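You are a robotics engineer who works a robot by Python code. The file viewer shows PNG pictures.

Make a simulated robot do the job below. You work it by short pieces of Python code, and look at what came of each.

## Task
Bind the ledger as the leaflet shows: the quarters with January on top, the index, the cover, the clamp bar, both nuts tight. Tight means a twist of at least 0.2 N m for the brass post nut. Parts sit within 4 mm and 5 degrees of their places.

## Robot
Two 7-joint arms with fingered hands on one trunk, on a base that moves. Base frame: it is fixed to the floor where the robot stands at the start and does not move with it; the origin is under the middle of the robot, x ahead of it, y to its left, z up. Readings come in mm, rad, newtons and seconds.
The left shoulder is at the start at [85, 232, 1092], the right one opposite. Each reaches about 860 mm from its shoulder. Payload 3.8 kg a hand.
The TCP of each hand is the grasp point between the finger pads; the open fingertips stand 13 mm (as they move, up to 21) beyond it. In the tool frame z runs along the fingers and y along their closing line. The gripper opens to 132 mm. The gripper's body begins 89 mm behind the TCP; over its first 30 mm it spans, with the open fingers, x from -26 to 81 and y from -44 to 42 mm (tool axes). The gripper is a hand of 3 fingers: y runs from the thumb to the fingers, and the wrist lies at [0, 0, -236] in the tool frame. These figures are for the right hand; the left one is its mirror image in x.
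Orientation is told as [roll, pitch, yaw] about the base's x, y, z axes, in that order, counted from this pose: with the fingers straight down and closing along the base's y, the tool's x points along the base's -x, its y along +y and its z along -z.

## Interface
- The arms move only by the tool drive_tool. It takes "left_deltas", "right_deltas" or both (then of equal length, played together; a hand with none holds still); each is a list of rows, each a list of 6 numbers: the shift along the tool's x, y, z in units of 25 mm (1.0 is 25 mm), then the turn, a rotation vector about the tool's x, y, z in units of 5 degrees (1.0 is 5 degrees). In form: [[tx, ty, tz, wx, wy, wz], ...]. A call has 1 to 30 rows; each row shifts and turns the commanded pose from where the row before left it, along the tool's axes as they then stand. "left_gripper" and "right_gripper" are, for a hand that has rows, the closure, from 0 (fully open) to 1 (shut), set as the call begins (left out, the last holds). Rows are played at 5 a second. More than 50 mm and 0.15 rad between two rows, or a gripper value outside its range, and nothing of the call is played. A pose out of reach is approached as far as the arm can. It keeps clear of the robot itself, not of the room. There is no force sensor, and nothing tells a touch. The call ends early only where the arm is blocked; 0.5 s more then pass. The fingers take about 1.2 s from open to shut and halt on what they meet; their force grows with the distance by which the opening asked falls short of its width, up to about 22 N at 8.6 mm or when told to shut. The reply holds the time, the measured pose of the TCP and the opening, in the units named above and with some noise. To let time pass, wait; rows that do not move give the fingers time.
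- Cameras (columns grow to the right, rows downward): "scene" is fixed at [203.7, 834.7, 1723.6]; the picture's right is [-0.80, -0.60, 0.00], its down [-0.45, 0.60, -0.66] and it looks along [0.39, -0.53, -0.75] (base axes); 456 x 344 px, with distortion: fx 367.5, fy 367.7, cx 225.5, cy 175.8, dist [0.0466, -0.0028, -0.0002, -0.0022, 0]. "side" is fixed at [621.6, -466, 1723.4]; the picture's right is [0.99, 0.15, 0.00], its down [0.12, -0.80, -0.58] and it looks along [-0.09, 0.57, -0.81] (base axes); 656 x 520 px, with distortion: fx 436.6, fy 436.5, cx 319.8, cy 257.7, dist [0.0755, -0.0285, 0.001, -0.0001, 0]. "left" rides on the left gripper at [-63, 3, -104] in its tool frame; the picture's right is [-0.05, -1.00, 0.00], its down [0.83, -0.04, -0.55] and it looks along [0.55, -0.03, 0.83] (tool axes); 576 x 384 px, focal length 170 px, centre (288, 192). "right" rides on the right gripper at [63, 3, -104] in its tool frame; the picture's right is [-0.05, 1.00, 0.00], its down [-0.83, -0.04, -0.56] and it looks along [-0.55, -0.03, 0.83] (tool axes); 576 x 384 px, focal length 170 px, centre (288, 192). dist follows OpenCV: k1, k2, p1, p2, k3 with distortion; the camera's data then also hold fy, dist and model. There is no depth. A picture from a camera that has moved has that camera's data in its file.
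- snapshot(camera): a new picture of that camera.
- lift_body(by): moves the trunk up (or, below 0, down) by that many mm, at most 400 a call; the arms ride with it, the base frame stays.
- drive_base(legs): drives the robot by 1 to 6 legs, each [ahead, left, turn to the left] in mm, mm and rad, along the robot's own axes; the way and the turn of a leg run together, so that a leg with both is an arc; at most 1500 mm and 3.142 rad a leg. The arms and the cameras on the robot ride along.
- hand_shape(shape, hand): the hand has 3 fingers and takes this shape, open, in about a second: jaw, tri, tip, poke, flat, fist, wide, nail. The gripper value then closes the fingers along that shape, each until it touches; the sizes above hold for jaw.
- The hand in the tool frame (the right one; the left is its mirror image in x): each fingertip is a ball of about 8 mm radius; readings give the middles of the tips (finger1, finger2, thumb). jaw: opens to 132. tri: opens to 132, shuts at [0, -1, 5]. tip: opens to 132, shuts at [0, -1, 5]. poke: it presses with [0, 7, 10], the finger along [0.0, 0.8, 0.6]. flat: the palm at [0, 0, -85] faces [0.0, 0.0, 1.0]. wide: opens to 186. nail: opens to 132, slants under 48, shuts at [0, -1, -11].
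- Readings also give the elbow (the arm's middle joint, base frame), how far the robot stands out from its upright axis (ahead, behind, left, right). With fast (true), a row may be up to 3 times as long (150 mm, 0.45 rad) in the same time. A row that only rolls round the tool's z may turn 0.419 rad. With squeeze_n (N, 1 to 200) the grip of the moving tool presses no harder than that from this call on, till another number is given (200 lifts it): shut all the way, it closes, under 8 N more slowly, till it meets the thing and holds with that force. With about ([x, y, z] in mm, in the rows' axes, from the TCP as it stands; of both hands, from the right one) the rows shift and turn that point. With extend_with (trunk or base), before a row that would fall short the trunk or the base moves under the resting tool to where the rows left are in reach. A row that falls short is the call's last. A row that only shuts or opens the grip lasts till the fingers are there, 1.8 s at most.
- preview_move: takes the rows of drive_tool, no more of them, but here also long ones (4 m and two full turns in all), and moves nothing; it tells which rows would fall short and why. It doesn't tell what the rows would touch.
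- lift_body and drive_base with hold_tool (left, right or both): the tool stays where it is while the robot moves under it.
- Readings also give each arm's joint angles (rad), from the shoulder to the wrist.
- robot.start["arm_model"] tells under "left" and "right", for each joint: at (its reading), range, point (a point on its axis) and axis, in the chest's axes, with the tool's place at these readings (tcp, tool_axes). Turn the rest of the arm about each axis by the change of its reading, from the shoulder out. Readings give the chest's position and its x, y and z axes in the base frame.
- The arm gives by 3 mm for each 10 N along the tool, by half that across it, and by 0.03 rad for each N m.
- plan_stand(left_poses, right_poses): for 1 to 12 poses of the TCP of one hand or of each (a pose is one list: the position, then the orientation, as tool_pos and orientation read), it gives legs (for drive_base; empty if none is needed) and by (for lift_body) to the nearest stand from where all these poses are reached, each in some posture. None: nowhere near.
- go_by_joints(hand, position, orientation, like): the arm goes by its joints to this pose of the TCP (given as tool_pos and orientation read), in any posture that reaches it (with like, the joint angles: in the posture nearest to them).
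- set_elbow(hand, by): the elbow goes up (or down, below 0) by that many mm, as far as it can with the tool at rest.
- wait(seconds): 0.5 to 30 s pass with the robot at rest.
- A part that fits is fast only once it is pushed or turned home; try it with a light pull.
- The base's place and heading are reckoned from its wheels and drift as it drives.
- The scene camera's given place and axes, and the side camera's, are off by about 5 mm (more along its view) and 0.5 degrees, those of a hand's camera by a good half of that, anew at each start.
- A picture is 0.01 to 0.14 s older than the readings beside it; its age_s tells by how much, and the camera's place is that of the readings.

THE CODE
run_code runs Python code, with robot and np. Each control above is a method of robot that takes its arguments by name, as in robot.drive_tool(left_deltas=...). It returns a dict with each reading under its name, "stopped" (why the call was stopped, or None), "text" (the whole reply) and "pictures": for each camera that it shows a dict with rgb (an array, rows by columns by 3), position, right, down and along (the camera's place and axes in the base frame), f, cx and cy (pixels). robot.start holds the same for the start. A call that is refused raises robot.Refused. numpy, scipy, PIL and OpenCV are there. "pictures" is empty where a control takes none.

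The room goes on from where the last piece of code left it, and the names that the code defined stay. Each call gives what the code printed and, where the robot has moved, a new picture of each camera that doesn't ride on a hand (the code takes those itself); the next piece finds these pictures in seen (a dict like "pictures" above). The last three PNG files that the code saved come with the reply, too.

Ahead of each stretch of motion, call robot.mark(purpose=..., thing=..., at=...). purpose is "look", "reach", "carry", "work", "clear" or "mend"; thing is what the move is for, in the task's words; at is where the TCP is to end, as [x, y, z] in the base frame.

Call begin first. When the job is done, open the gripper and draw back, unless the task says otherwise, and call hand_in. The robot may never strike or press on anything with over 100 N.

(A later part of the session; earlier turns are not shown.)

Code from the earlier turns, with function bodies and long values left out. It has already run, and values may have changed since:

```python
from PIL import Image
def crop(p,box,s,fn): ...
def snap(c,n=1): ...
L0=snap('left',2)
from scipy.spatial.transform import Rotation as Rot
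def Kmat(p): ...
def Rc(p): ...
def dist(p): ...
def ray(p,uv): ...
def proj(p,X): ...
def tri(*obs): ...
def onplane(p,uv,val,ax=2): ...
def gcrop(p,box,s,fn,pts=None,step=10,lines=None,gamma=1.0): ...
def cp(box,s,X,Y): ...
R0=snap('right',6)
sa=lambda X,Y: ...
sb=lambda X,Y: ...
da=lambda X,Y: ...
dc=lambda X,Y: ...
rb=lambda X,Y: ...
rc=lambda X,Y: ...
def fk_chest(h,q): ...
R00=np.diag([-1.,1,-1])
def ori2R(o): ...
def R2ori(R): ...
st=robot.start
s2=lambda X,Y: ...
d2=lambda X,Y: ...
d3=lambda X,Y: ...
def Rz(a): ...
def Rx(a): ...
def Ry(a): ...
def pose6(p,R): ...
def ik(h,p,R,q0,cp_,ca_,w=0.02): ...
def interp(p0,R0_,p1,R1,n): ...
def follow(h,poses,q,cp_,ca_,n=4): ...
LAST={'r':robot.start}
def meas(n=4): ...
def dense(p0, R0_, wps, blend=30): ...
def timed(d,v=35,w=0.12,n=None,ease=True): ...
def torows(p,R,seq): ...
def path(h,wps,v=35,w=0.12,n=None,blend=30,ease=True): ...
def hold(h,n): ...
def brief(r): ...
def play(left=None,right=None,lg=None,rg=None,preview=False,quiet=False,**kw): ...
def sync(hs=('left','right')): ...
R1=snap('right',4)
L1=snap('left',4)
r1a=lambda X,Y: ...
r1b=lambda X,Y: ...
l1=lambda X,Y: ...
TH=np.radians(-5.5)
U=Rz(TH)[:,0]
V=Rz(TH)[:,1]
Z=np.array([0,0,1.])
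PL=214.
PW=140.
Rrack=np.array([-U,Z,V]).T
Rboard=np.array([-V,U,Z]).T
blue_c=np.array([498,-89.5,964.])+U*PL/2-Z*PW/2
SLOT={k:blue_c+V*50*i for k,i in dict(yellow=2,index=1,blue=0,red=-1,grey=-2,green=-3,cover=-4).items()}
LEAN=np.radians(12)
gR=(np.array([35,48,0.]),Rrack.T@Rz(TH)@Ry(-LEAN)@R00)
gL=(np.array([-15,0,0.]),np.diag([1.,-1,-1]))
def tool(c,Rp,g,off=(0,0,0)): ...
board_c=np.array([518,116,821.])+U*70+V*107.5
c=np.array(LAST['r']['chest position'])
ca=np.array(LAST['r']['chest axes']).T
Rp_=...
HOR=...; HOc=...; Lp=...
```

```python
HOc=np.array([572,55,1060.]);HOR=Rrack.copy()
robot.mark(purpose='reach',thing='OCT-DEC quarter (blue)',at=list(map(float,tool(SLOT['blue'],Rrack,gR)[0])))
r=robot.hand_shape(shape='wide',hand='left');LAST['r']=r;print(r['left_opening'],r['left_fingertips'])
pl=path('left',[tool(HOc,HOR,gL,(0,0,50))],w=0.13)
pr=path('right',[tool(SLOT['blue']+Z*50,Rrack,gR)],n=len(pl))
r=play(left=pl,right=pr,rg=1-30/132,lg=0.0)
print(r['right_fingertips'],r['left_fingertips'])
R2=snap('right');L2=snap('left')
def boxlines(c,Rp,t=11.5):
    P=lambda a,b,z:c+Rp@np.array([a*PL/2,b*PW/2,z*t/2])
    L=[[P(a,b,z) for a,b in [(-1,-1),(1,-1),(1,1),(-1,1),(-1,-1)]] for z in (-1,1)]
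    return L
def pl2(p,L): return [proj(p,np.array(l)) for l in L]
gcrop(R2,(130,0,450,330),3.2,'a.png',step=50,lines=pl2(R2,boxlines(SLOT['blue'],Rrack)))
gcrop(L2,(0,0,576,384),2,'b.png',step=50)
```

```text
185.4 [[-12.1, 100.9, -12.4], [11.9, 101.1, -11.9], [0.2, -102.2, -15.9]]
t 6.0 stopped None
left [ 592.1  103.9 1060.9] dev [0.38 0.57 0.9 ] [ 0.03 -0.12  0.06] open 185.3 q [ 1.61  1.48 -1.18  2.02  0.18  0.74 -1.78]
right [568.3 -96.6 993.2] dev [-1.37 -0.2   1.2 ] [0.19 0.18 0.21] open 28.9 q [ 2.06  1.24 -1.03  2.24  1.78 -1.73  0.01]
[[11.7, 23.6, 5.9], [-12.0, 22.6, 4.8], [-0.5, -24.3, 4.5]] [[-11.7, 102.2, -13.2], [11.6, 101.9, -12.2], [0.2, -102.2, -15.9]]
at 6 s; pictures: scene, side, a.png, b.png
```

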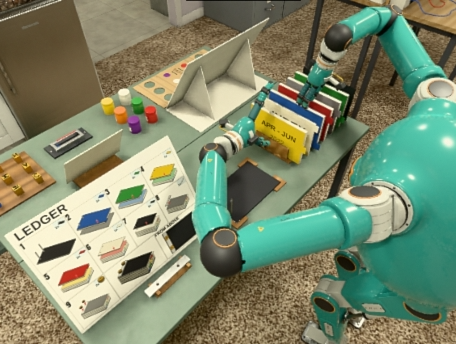

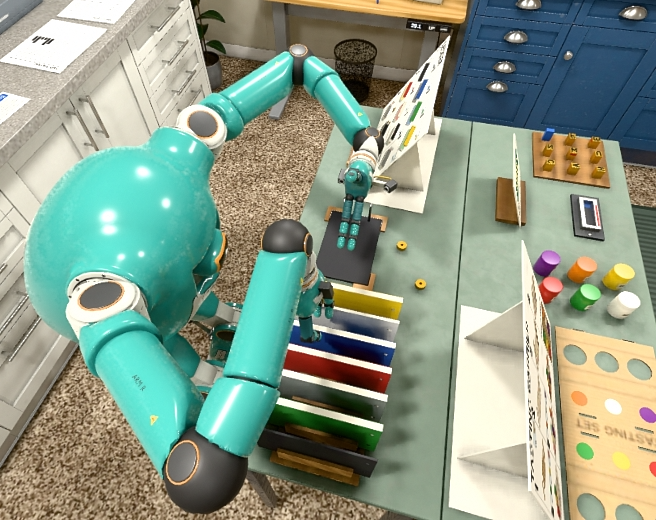

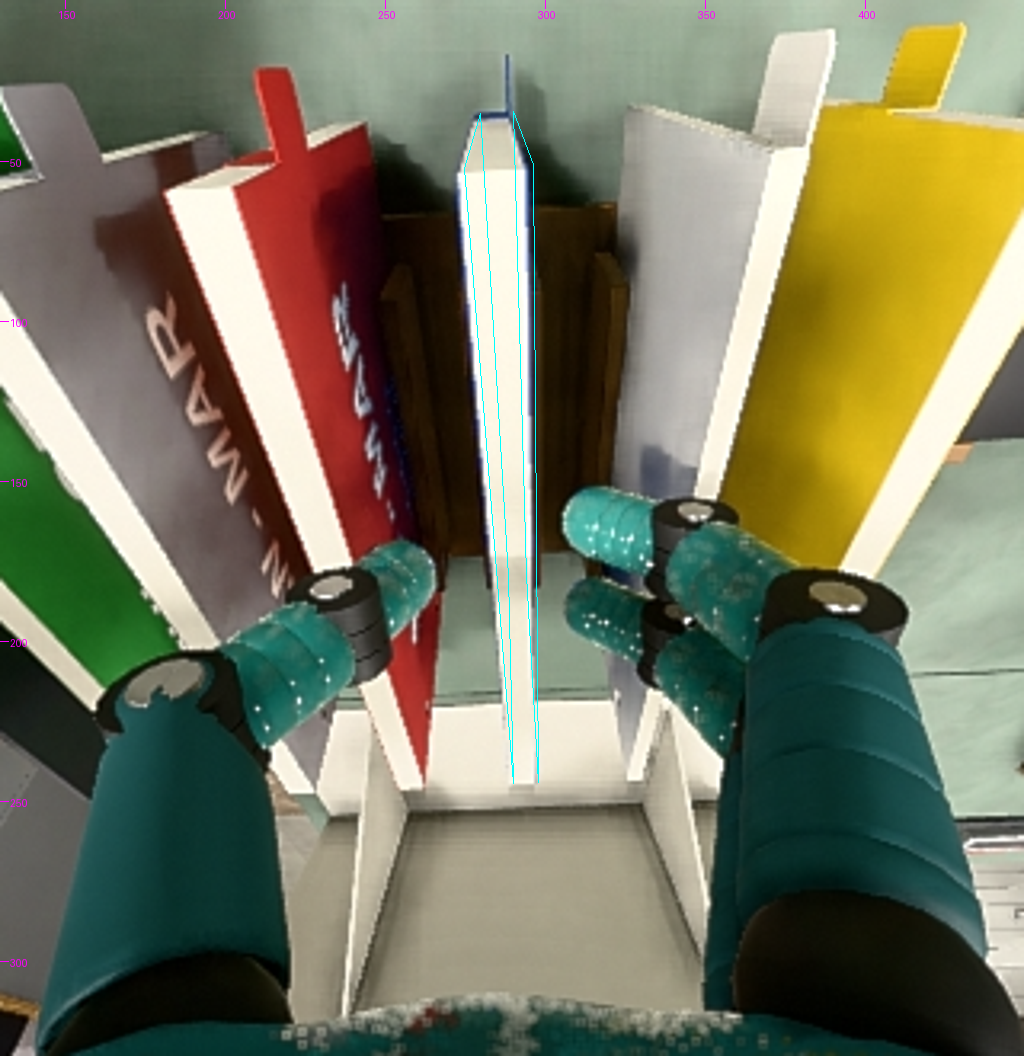

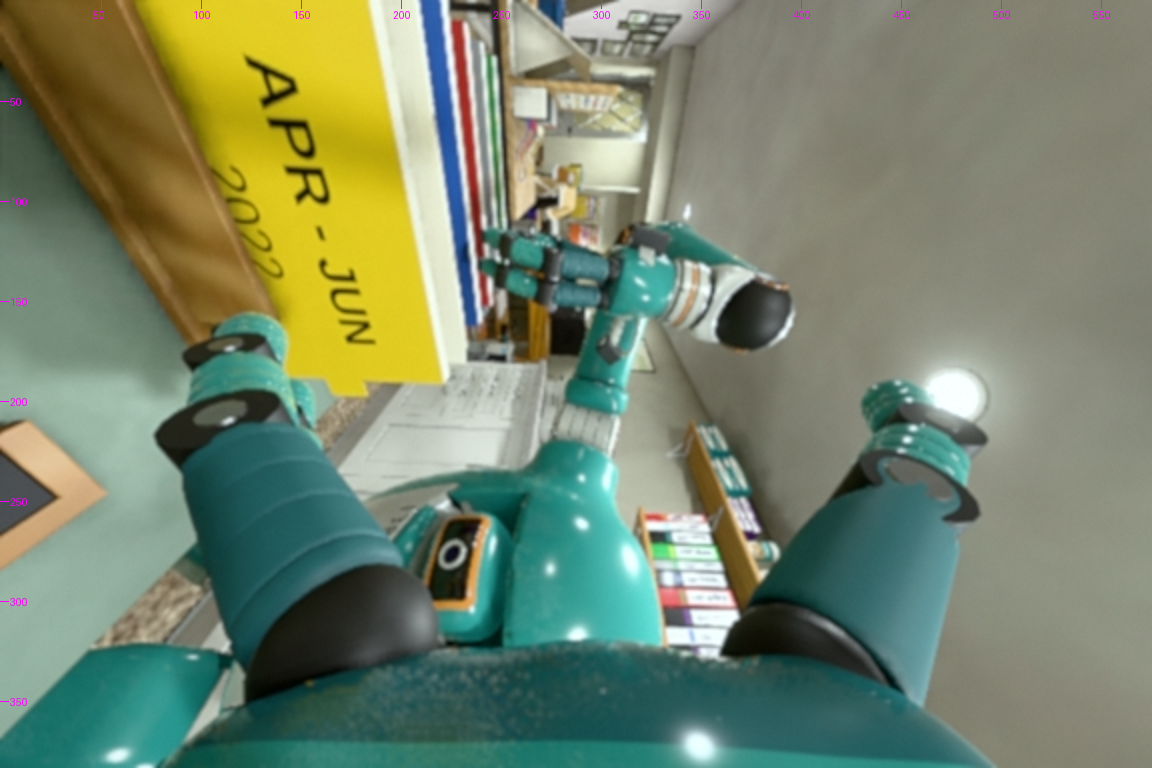

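```python
gR=(np.array([30,56,0.]),gR[1]); gL=(np.array([-17,0,0.]),gL[1])
def mark(purpose,thing,at): robot.mark(purpose=purpose,thing=thing,at=[float(x) for x in at])
T=tool(SLOT['blue']-V*0.3,Rrack,gR)
play(right=path('right',[T],v=14),rg=1-21/132)
R3a=snap('right')
r=play(right=hold('right',1),rg=1.0)
print(r['right_fingertips'])
R3=snap('right')
gcrop(R3a,(130,0,450,330),3,'a.png',step=50)
gcrop(R3,(130,0,450,330),3,'b.png',step=50,lines=pl2(R3,boxlines(SLOT['blue'],Rrack)))
```

```text
t 7.5 stopped None
left [ 592.1  104.  1060.9] dev [0.38 0.67 0.9 ] [ 0.22 -0.02  0.06] open 185.3 q [ 1.61  1.48 -1.18  2.02  0.18  0.74 -1.78]
right [573.5 -98.1 949.9] dev [-1.12 -0.92 -0.1 ] [0.07 0.19 0.18] open 19.0 q [ 1.98  1.24 -1.08  2.27  1.67 -1.67  0.02]
t 9.1 stopped None
left [ 592.2  104.  1060.9] dev [0.48 0.67 0.9 ] [ 0.22 -0.02  0.06] open 185.3 q [ 1.61  1.48 -1.18  2.02  0.18  0.74 -1.78]
right [574.  -97.8 952.3] dev [-0.62 -0.62  2.3 ] [0.24 0.18 0.22] open 8.6 q [ 1.98  1.24 -1.08  2.27  1.67 -1.66  0.02]
[[12.2, 12.7, 4.7], [-12.4, 11.5, 5.0], [0.0, -11.4, 2.5]]
at 9 s; pictures: scene, side, a.png, b.png
```

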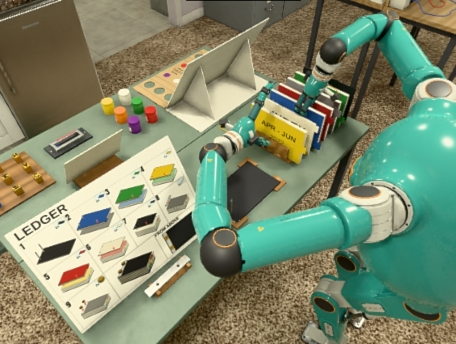

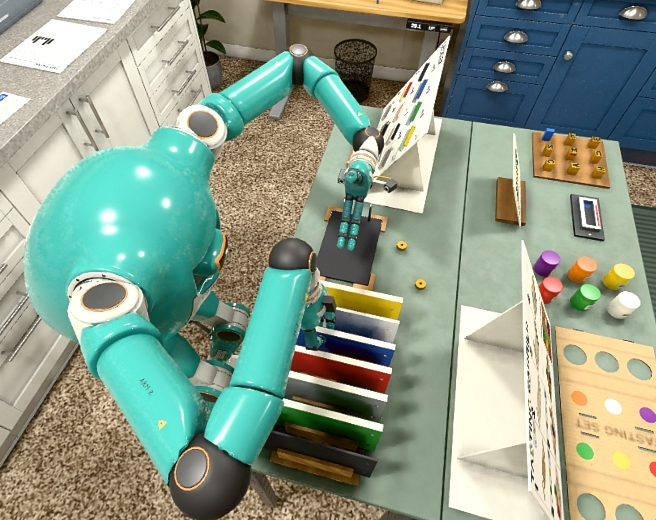

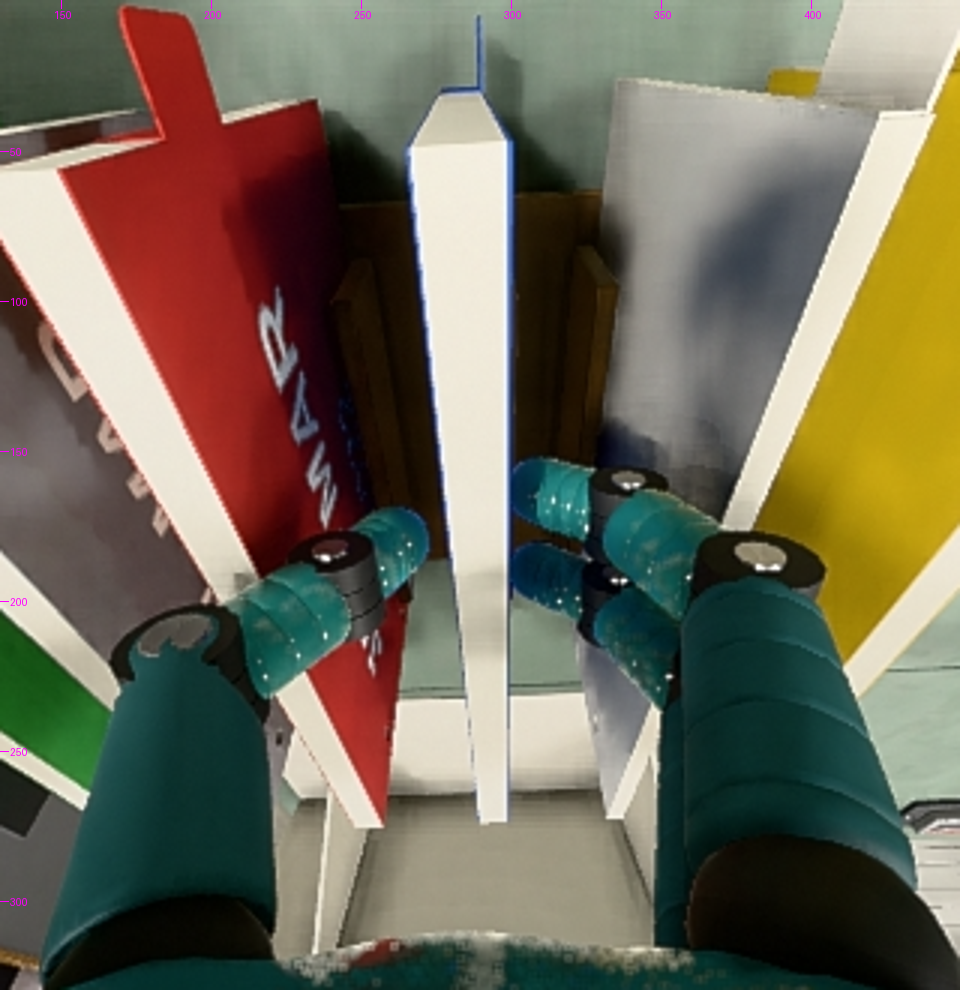

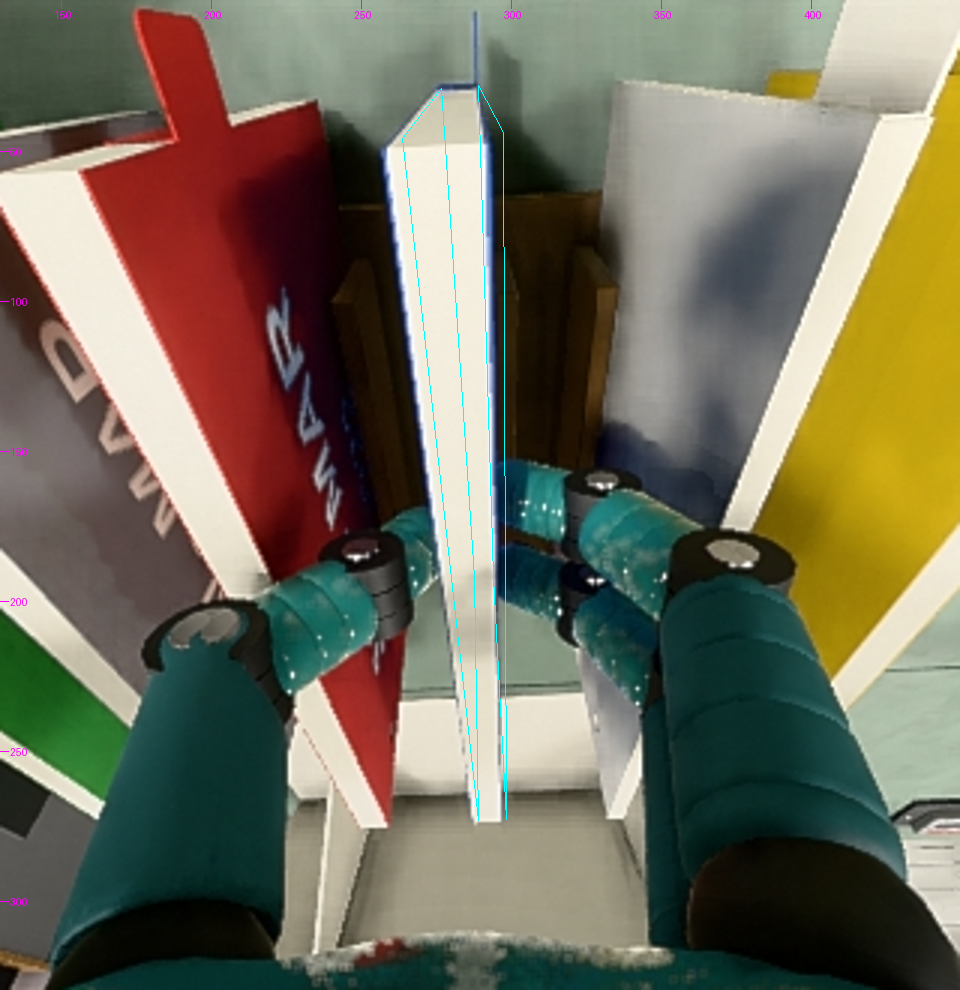

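```python
mark('carry','OCT-DEC quarter (blue)',tool(HOc,HOR,gR)[0])
r=play(right=path('right',[tool(SLOT['blue']-V*0.3+Z*100,Rrack,gR)],v=22))
print(r['right_fingertips'])
R4=snap('right');L4=snap('left')
gcrop(R4,(130,0,450,330),3,'a.png',step=50,lines=pl2(R4,boxlines(SLOT['blue']+Z*100,Rrack)))
gcrop(L4,(100,0,420,250),3,'b.png',step=50,lines=pl2(L4,boxlines(SLOT['blue']+Z*100,Rrack)))
```

```text
t 11.0 stopped None
left [ 592.2  104.  1060.8] dev [0.48 0.67 0.8 ] [ 0.22 -0.02  0.06] open 185.3 q [ 1.61  1.48 -1.18  2.02  0.18  0.74 -1.77]
right [ 574.9  -99.3 1050.1] dev [ 0.28 -2.12  0.1 ] [-0.05  0.09  0.16] open 8.2 q [ 2.18  1.23 -1.    2.11  1.88 -1.83 -0.04]
[[12.2, 12.7, 4.7], [-12.4, 11.5, 5.0], [0.0, -11.4, 2.5]]
at 11 s; pictures: scene, side, a.png, b.png
```

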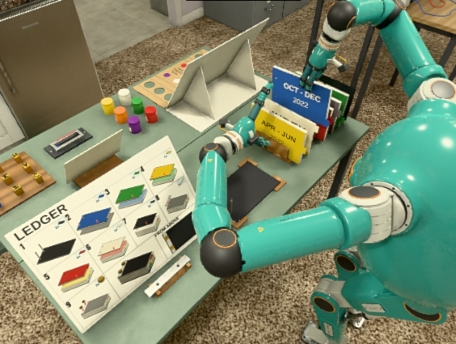

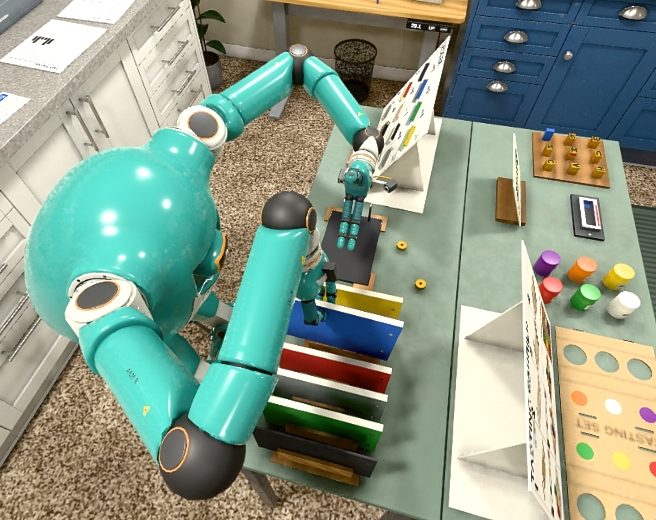

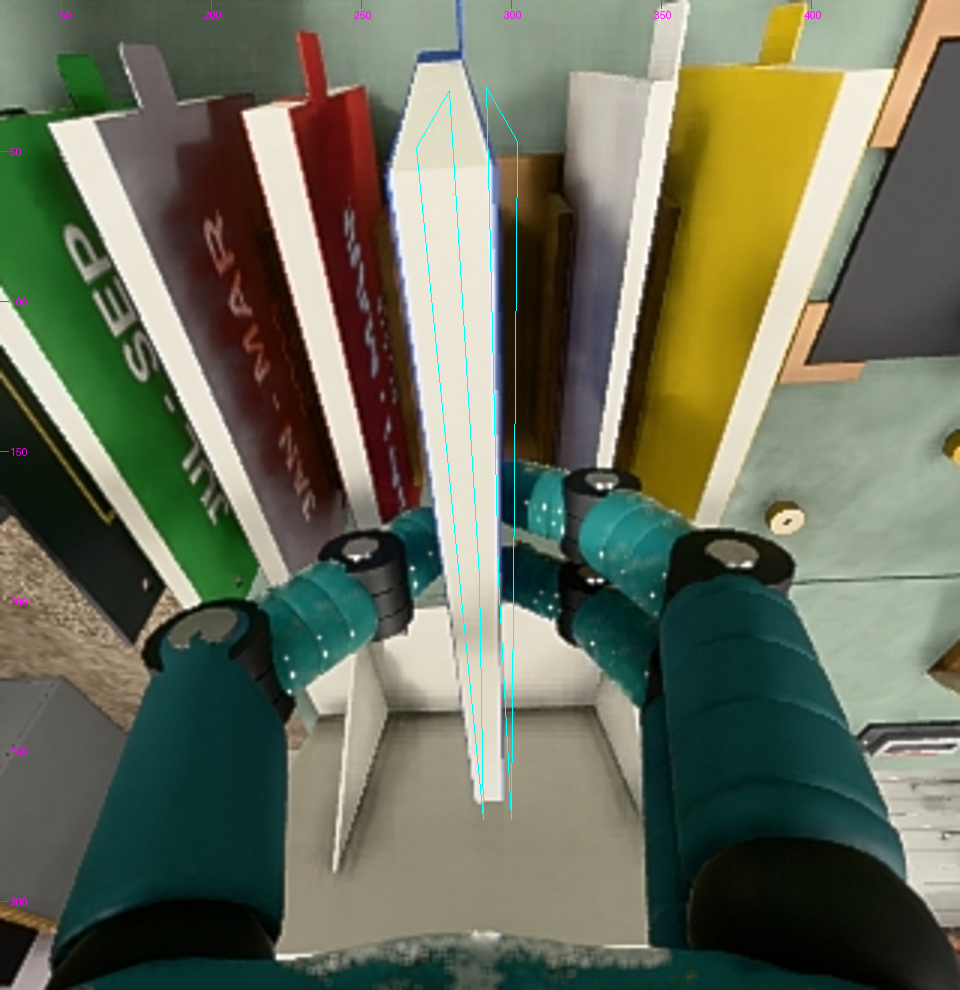

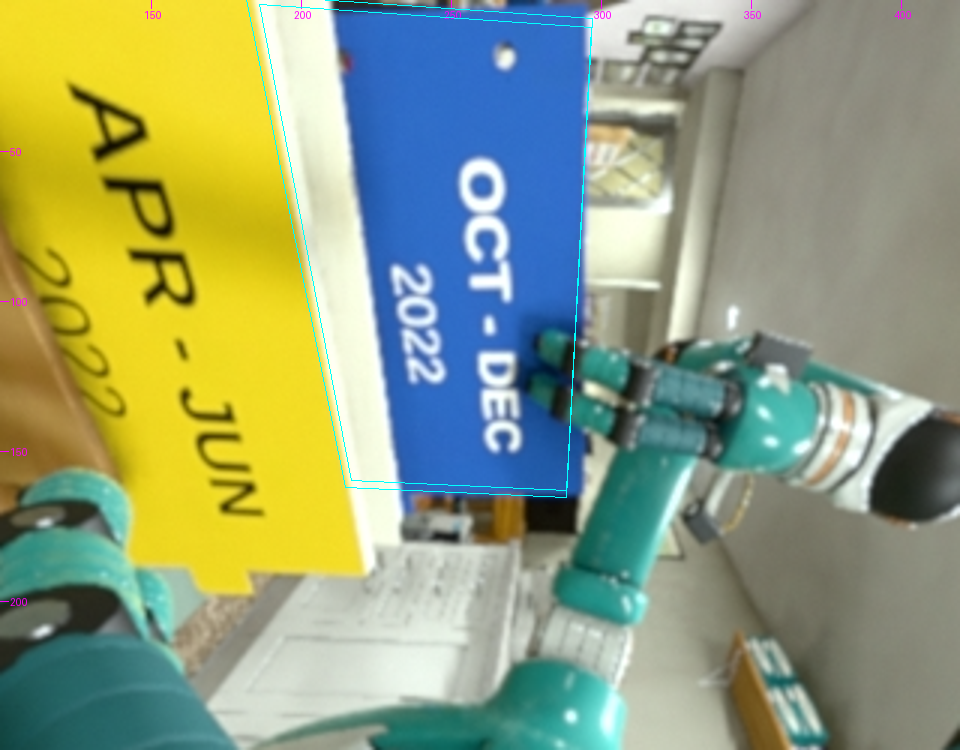

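```python
HOc=np.array([572,55,1066.])
def about(T,c,Rw): return (c+Rw@(T[0]-c),Rw@T[1])
Rfix=Rot.from_rotvec(-V*np.radians(4)).as_matrix()
T1=tool(SLOT['blue']+Z*180,Rrack,gR);T1=(T1[0],Rfix@T1[1]);T2=tool(HOc,HOR,gR);T2=(T2[0],Rfix@T2[1])
r=play(right=path('right',[T1,T2],v=30,blend=25))
print(r['right_fingertips'])
R5=snap('right');L5=snap('left')
gcrop(R5,(130,0,450,330),3,'a.png',step=50,lines=pl2(R5,boxlines(HOc,HOR)))
gcrop(L5,(120,0,480,300),3,'b.png',step=50,lines=pl2(L5,boxlines(HOc,HOR)))
```

```text
t 14.0 stopped None
left [ 591.9  103.9 1060.7] dev [0.18 0.57 0.7 ] [ 0.22 -0.02  0.06] open 185.3 q [ 1.63  1.49 -1.2   2.02  0.19  0.74 -1.79]
right [ 538.8   57.5 1123.1] dev [-3.34 -0.38  1.1 ] [0.06 0.07 0.24] open 8.3 q [ 2.61  0.81 -1.21  1.83  1.99 -1.77  0.18]
[[12.2, 12.7, 4.7], [-12.4, 11.5, 5.0], [0.0, -11.4, 2.5]]
at 14 s; pictures: scene, side, a.png, b.png
```

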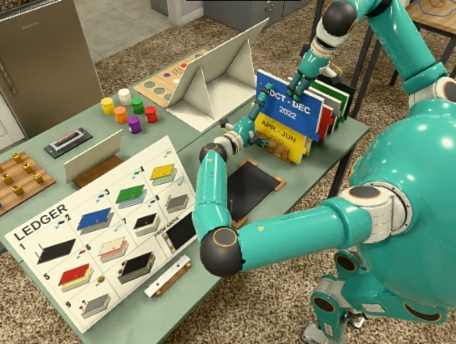

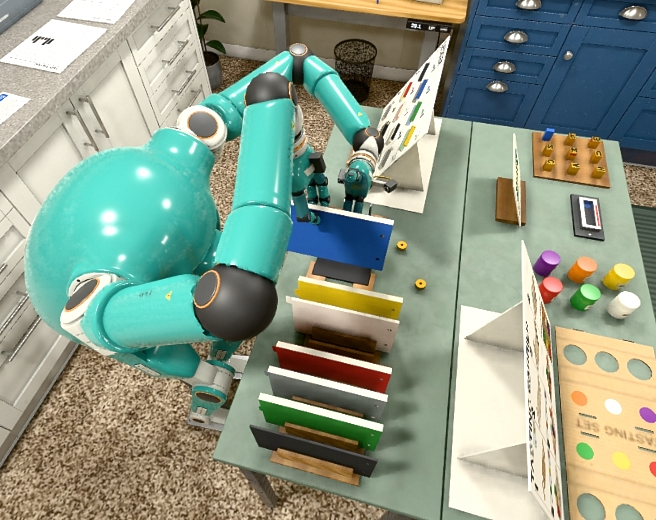

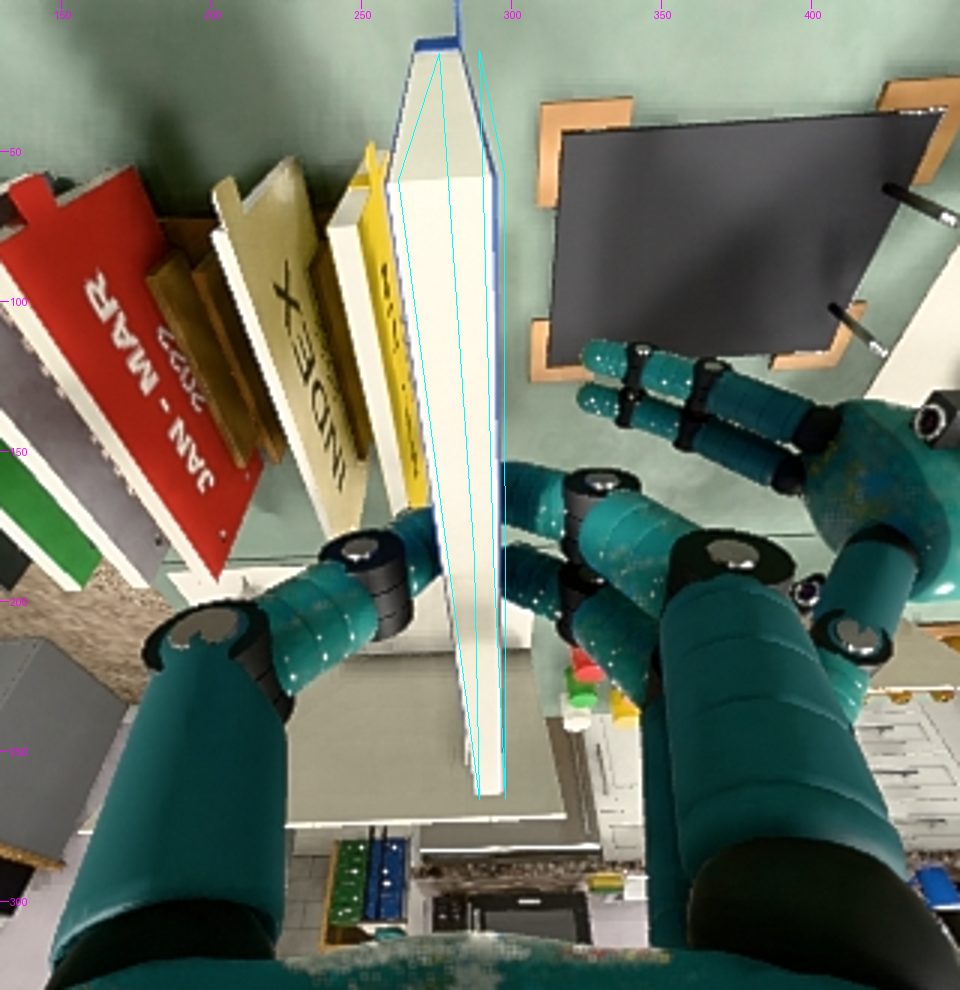

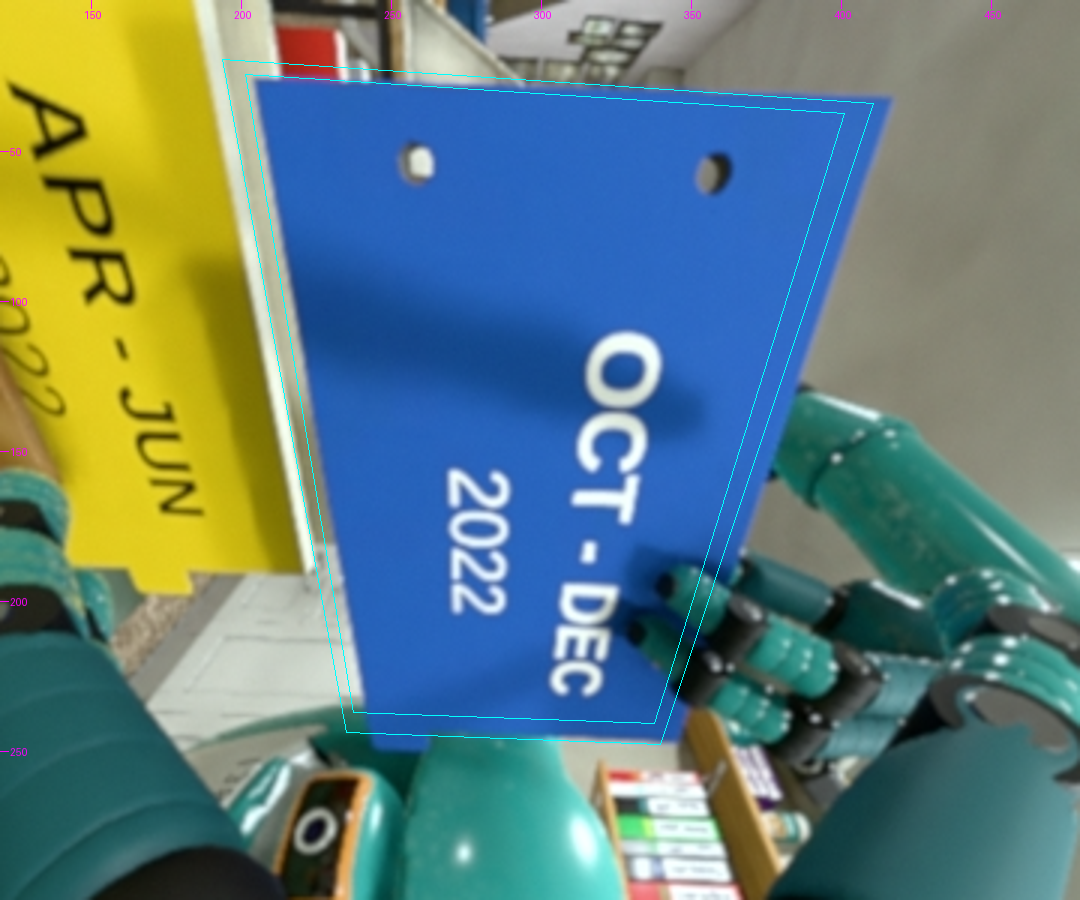

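```python
def nominal(h):
    s=1 if h=='right' else -1
    return dict(position=np.array([63.*s,3.3,-104]),right=np.array([-.051,.9987*s,0]),down=np.array([-.8319*s,-.0424,-.5533]),along=np.array([-.5526*s,-.0283,.833]),f=170.4,cx=287.5,cy=191.5)
def circ(p,c,rad=8):
    o=np.array(p['position']);d=np.array(c)-o;D=np.linalg.norm(d);d/=D
    a=np.cross(d,[0,1,0.3]);a/=np.linalg.norm(a);b=np.cross(d,a)
    s=rad/D;return proj(p,[o+100*(d*np.sqrt(1-s*s)+s*(a*np.cos(t)+b*np.sin(t))) for t in np.linspace(0,2*np.pi,40)])
def tipview(h,p,tips,fn,s=8):
    N=nominal(h);ims=[]
    for cs in [tips[:2],tips[2:]]:
        c=proj(N,np.mean(cs,0))[0];box=(int(c[0]-32),int(c[1]-36),int(c[0]+32),int(c[1]+36))
        gcrop(p,box,s,'t.png',lines=[circ(N,x) for x in cs]);ims.append(np.array(Image.open('t.png')))
    Image.fromarray(np.hstack(ims)).save(fn)
tipview('left',L0,[[-12,74.2,4.6],[12,74.2,4.6],[0,-74.7,3.6]],'a.png')
tipview('right',R0,[[-12,74.2,4.6],[12,74.2,4.6],[0,-74.7,3.6]],'b.png')
tipview('left',L2,[[-12,101.5,-12.4],[12,101.5,-12.4],[0,-102.2,-15.9]],'c.png')
```

```text
at 14 s; pictures: b.png, t.png, c.png
```

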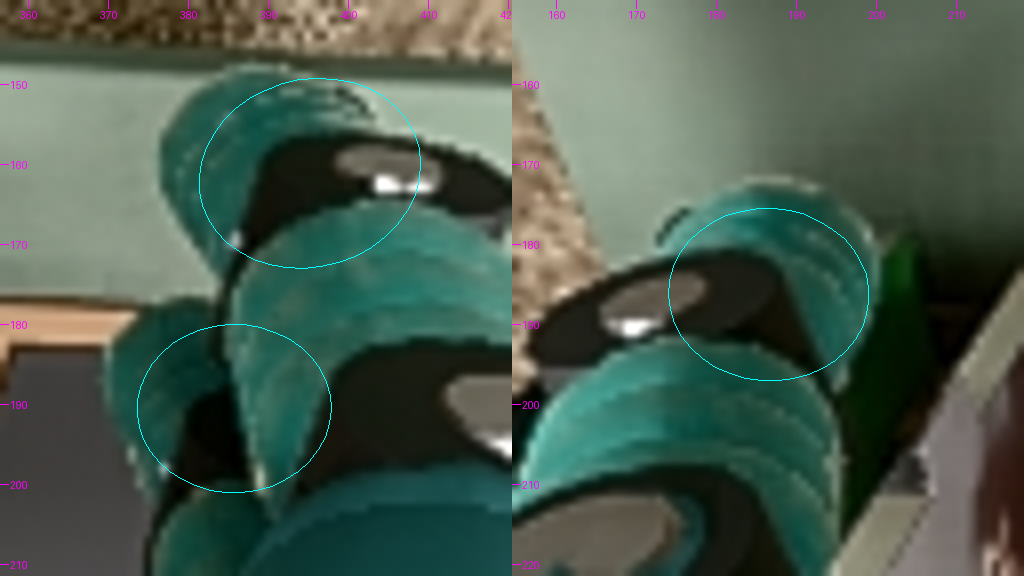

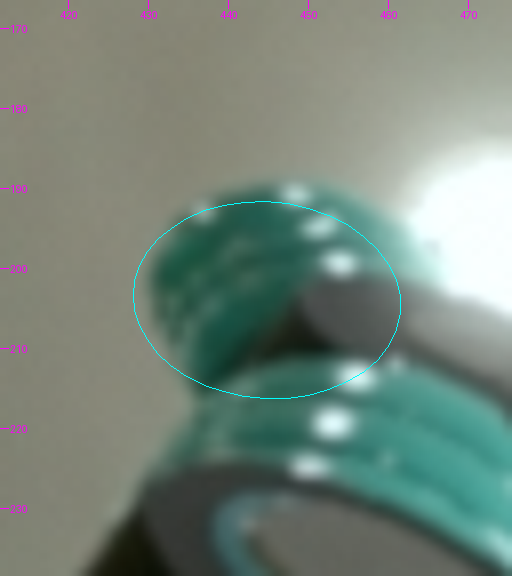

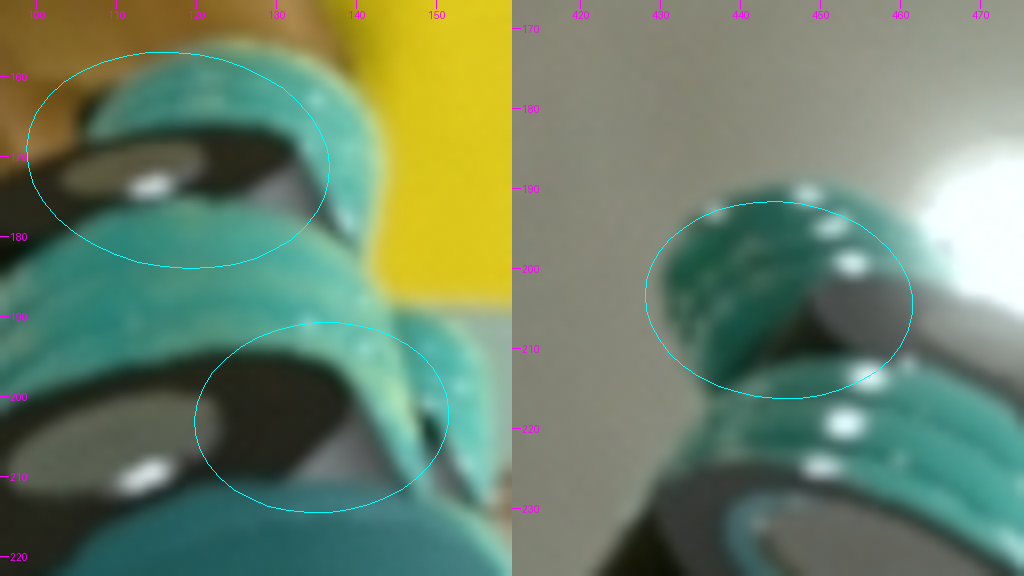

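```python
TL5=(np.array(r['left_tool_pos']),ori2R(r['left_orientation']));TR5=(np.array(r['right_tool_pos']),ori2R(r['right_orientation']))
def multi(items,fn,cols=3):
    ims=[]
    for p,c,hw,s,*rest in items:
        box=(int(c[0]-hw),int(c[1]-hw),int(c[0]+hw),int(c[1]+hw))
        gcrop(p,box,s,'/tmp/t.png',step=5,pts=rest[0] if rest else None);ims.append(np.array(Image.open('/tmp/t.png')))
    H=max(i.shape[0] for i in ims);W=max(i.shape[1] for i in ims)
    out=np.zeros((H*((len(ims)+cols-1)//cols),W*cols,3),np.uint8)
    for k,i in enumerate(ims): out[(k//cols)*H:(k//cols)*H+i.shape[0],(k%cols)*W:(k%cols)*W+i.shape[1]]=i
    Image.fromarray(out).save(fn)
gcrop(R5,(250,0,460,135),5.5,'a.png')
gcrop(L5,(0,150,250,300),4.5,'b.png')
tipview('left',L0,[[-12,74.2,4.6],[12,74.2,4.6],[0,-74.7,3.6]],'/tmp/c.png');Image.open('/tmp/c.png').save('c.png')
```

```text
at 14 s; pictures: t.png, c.png, c.png
```

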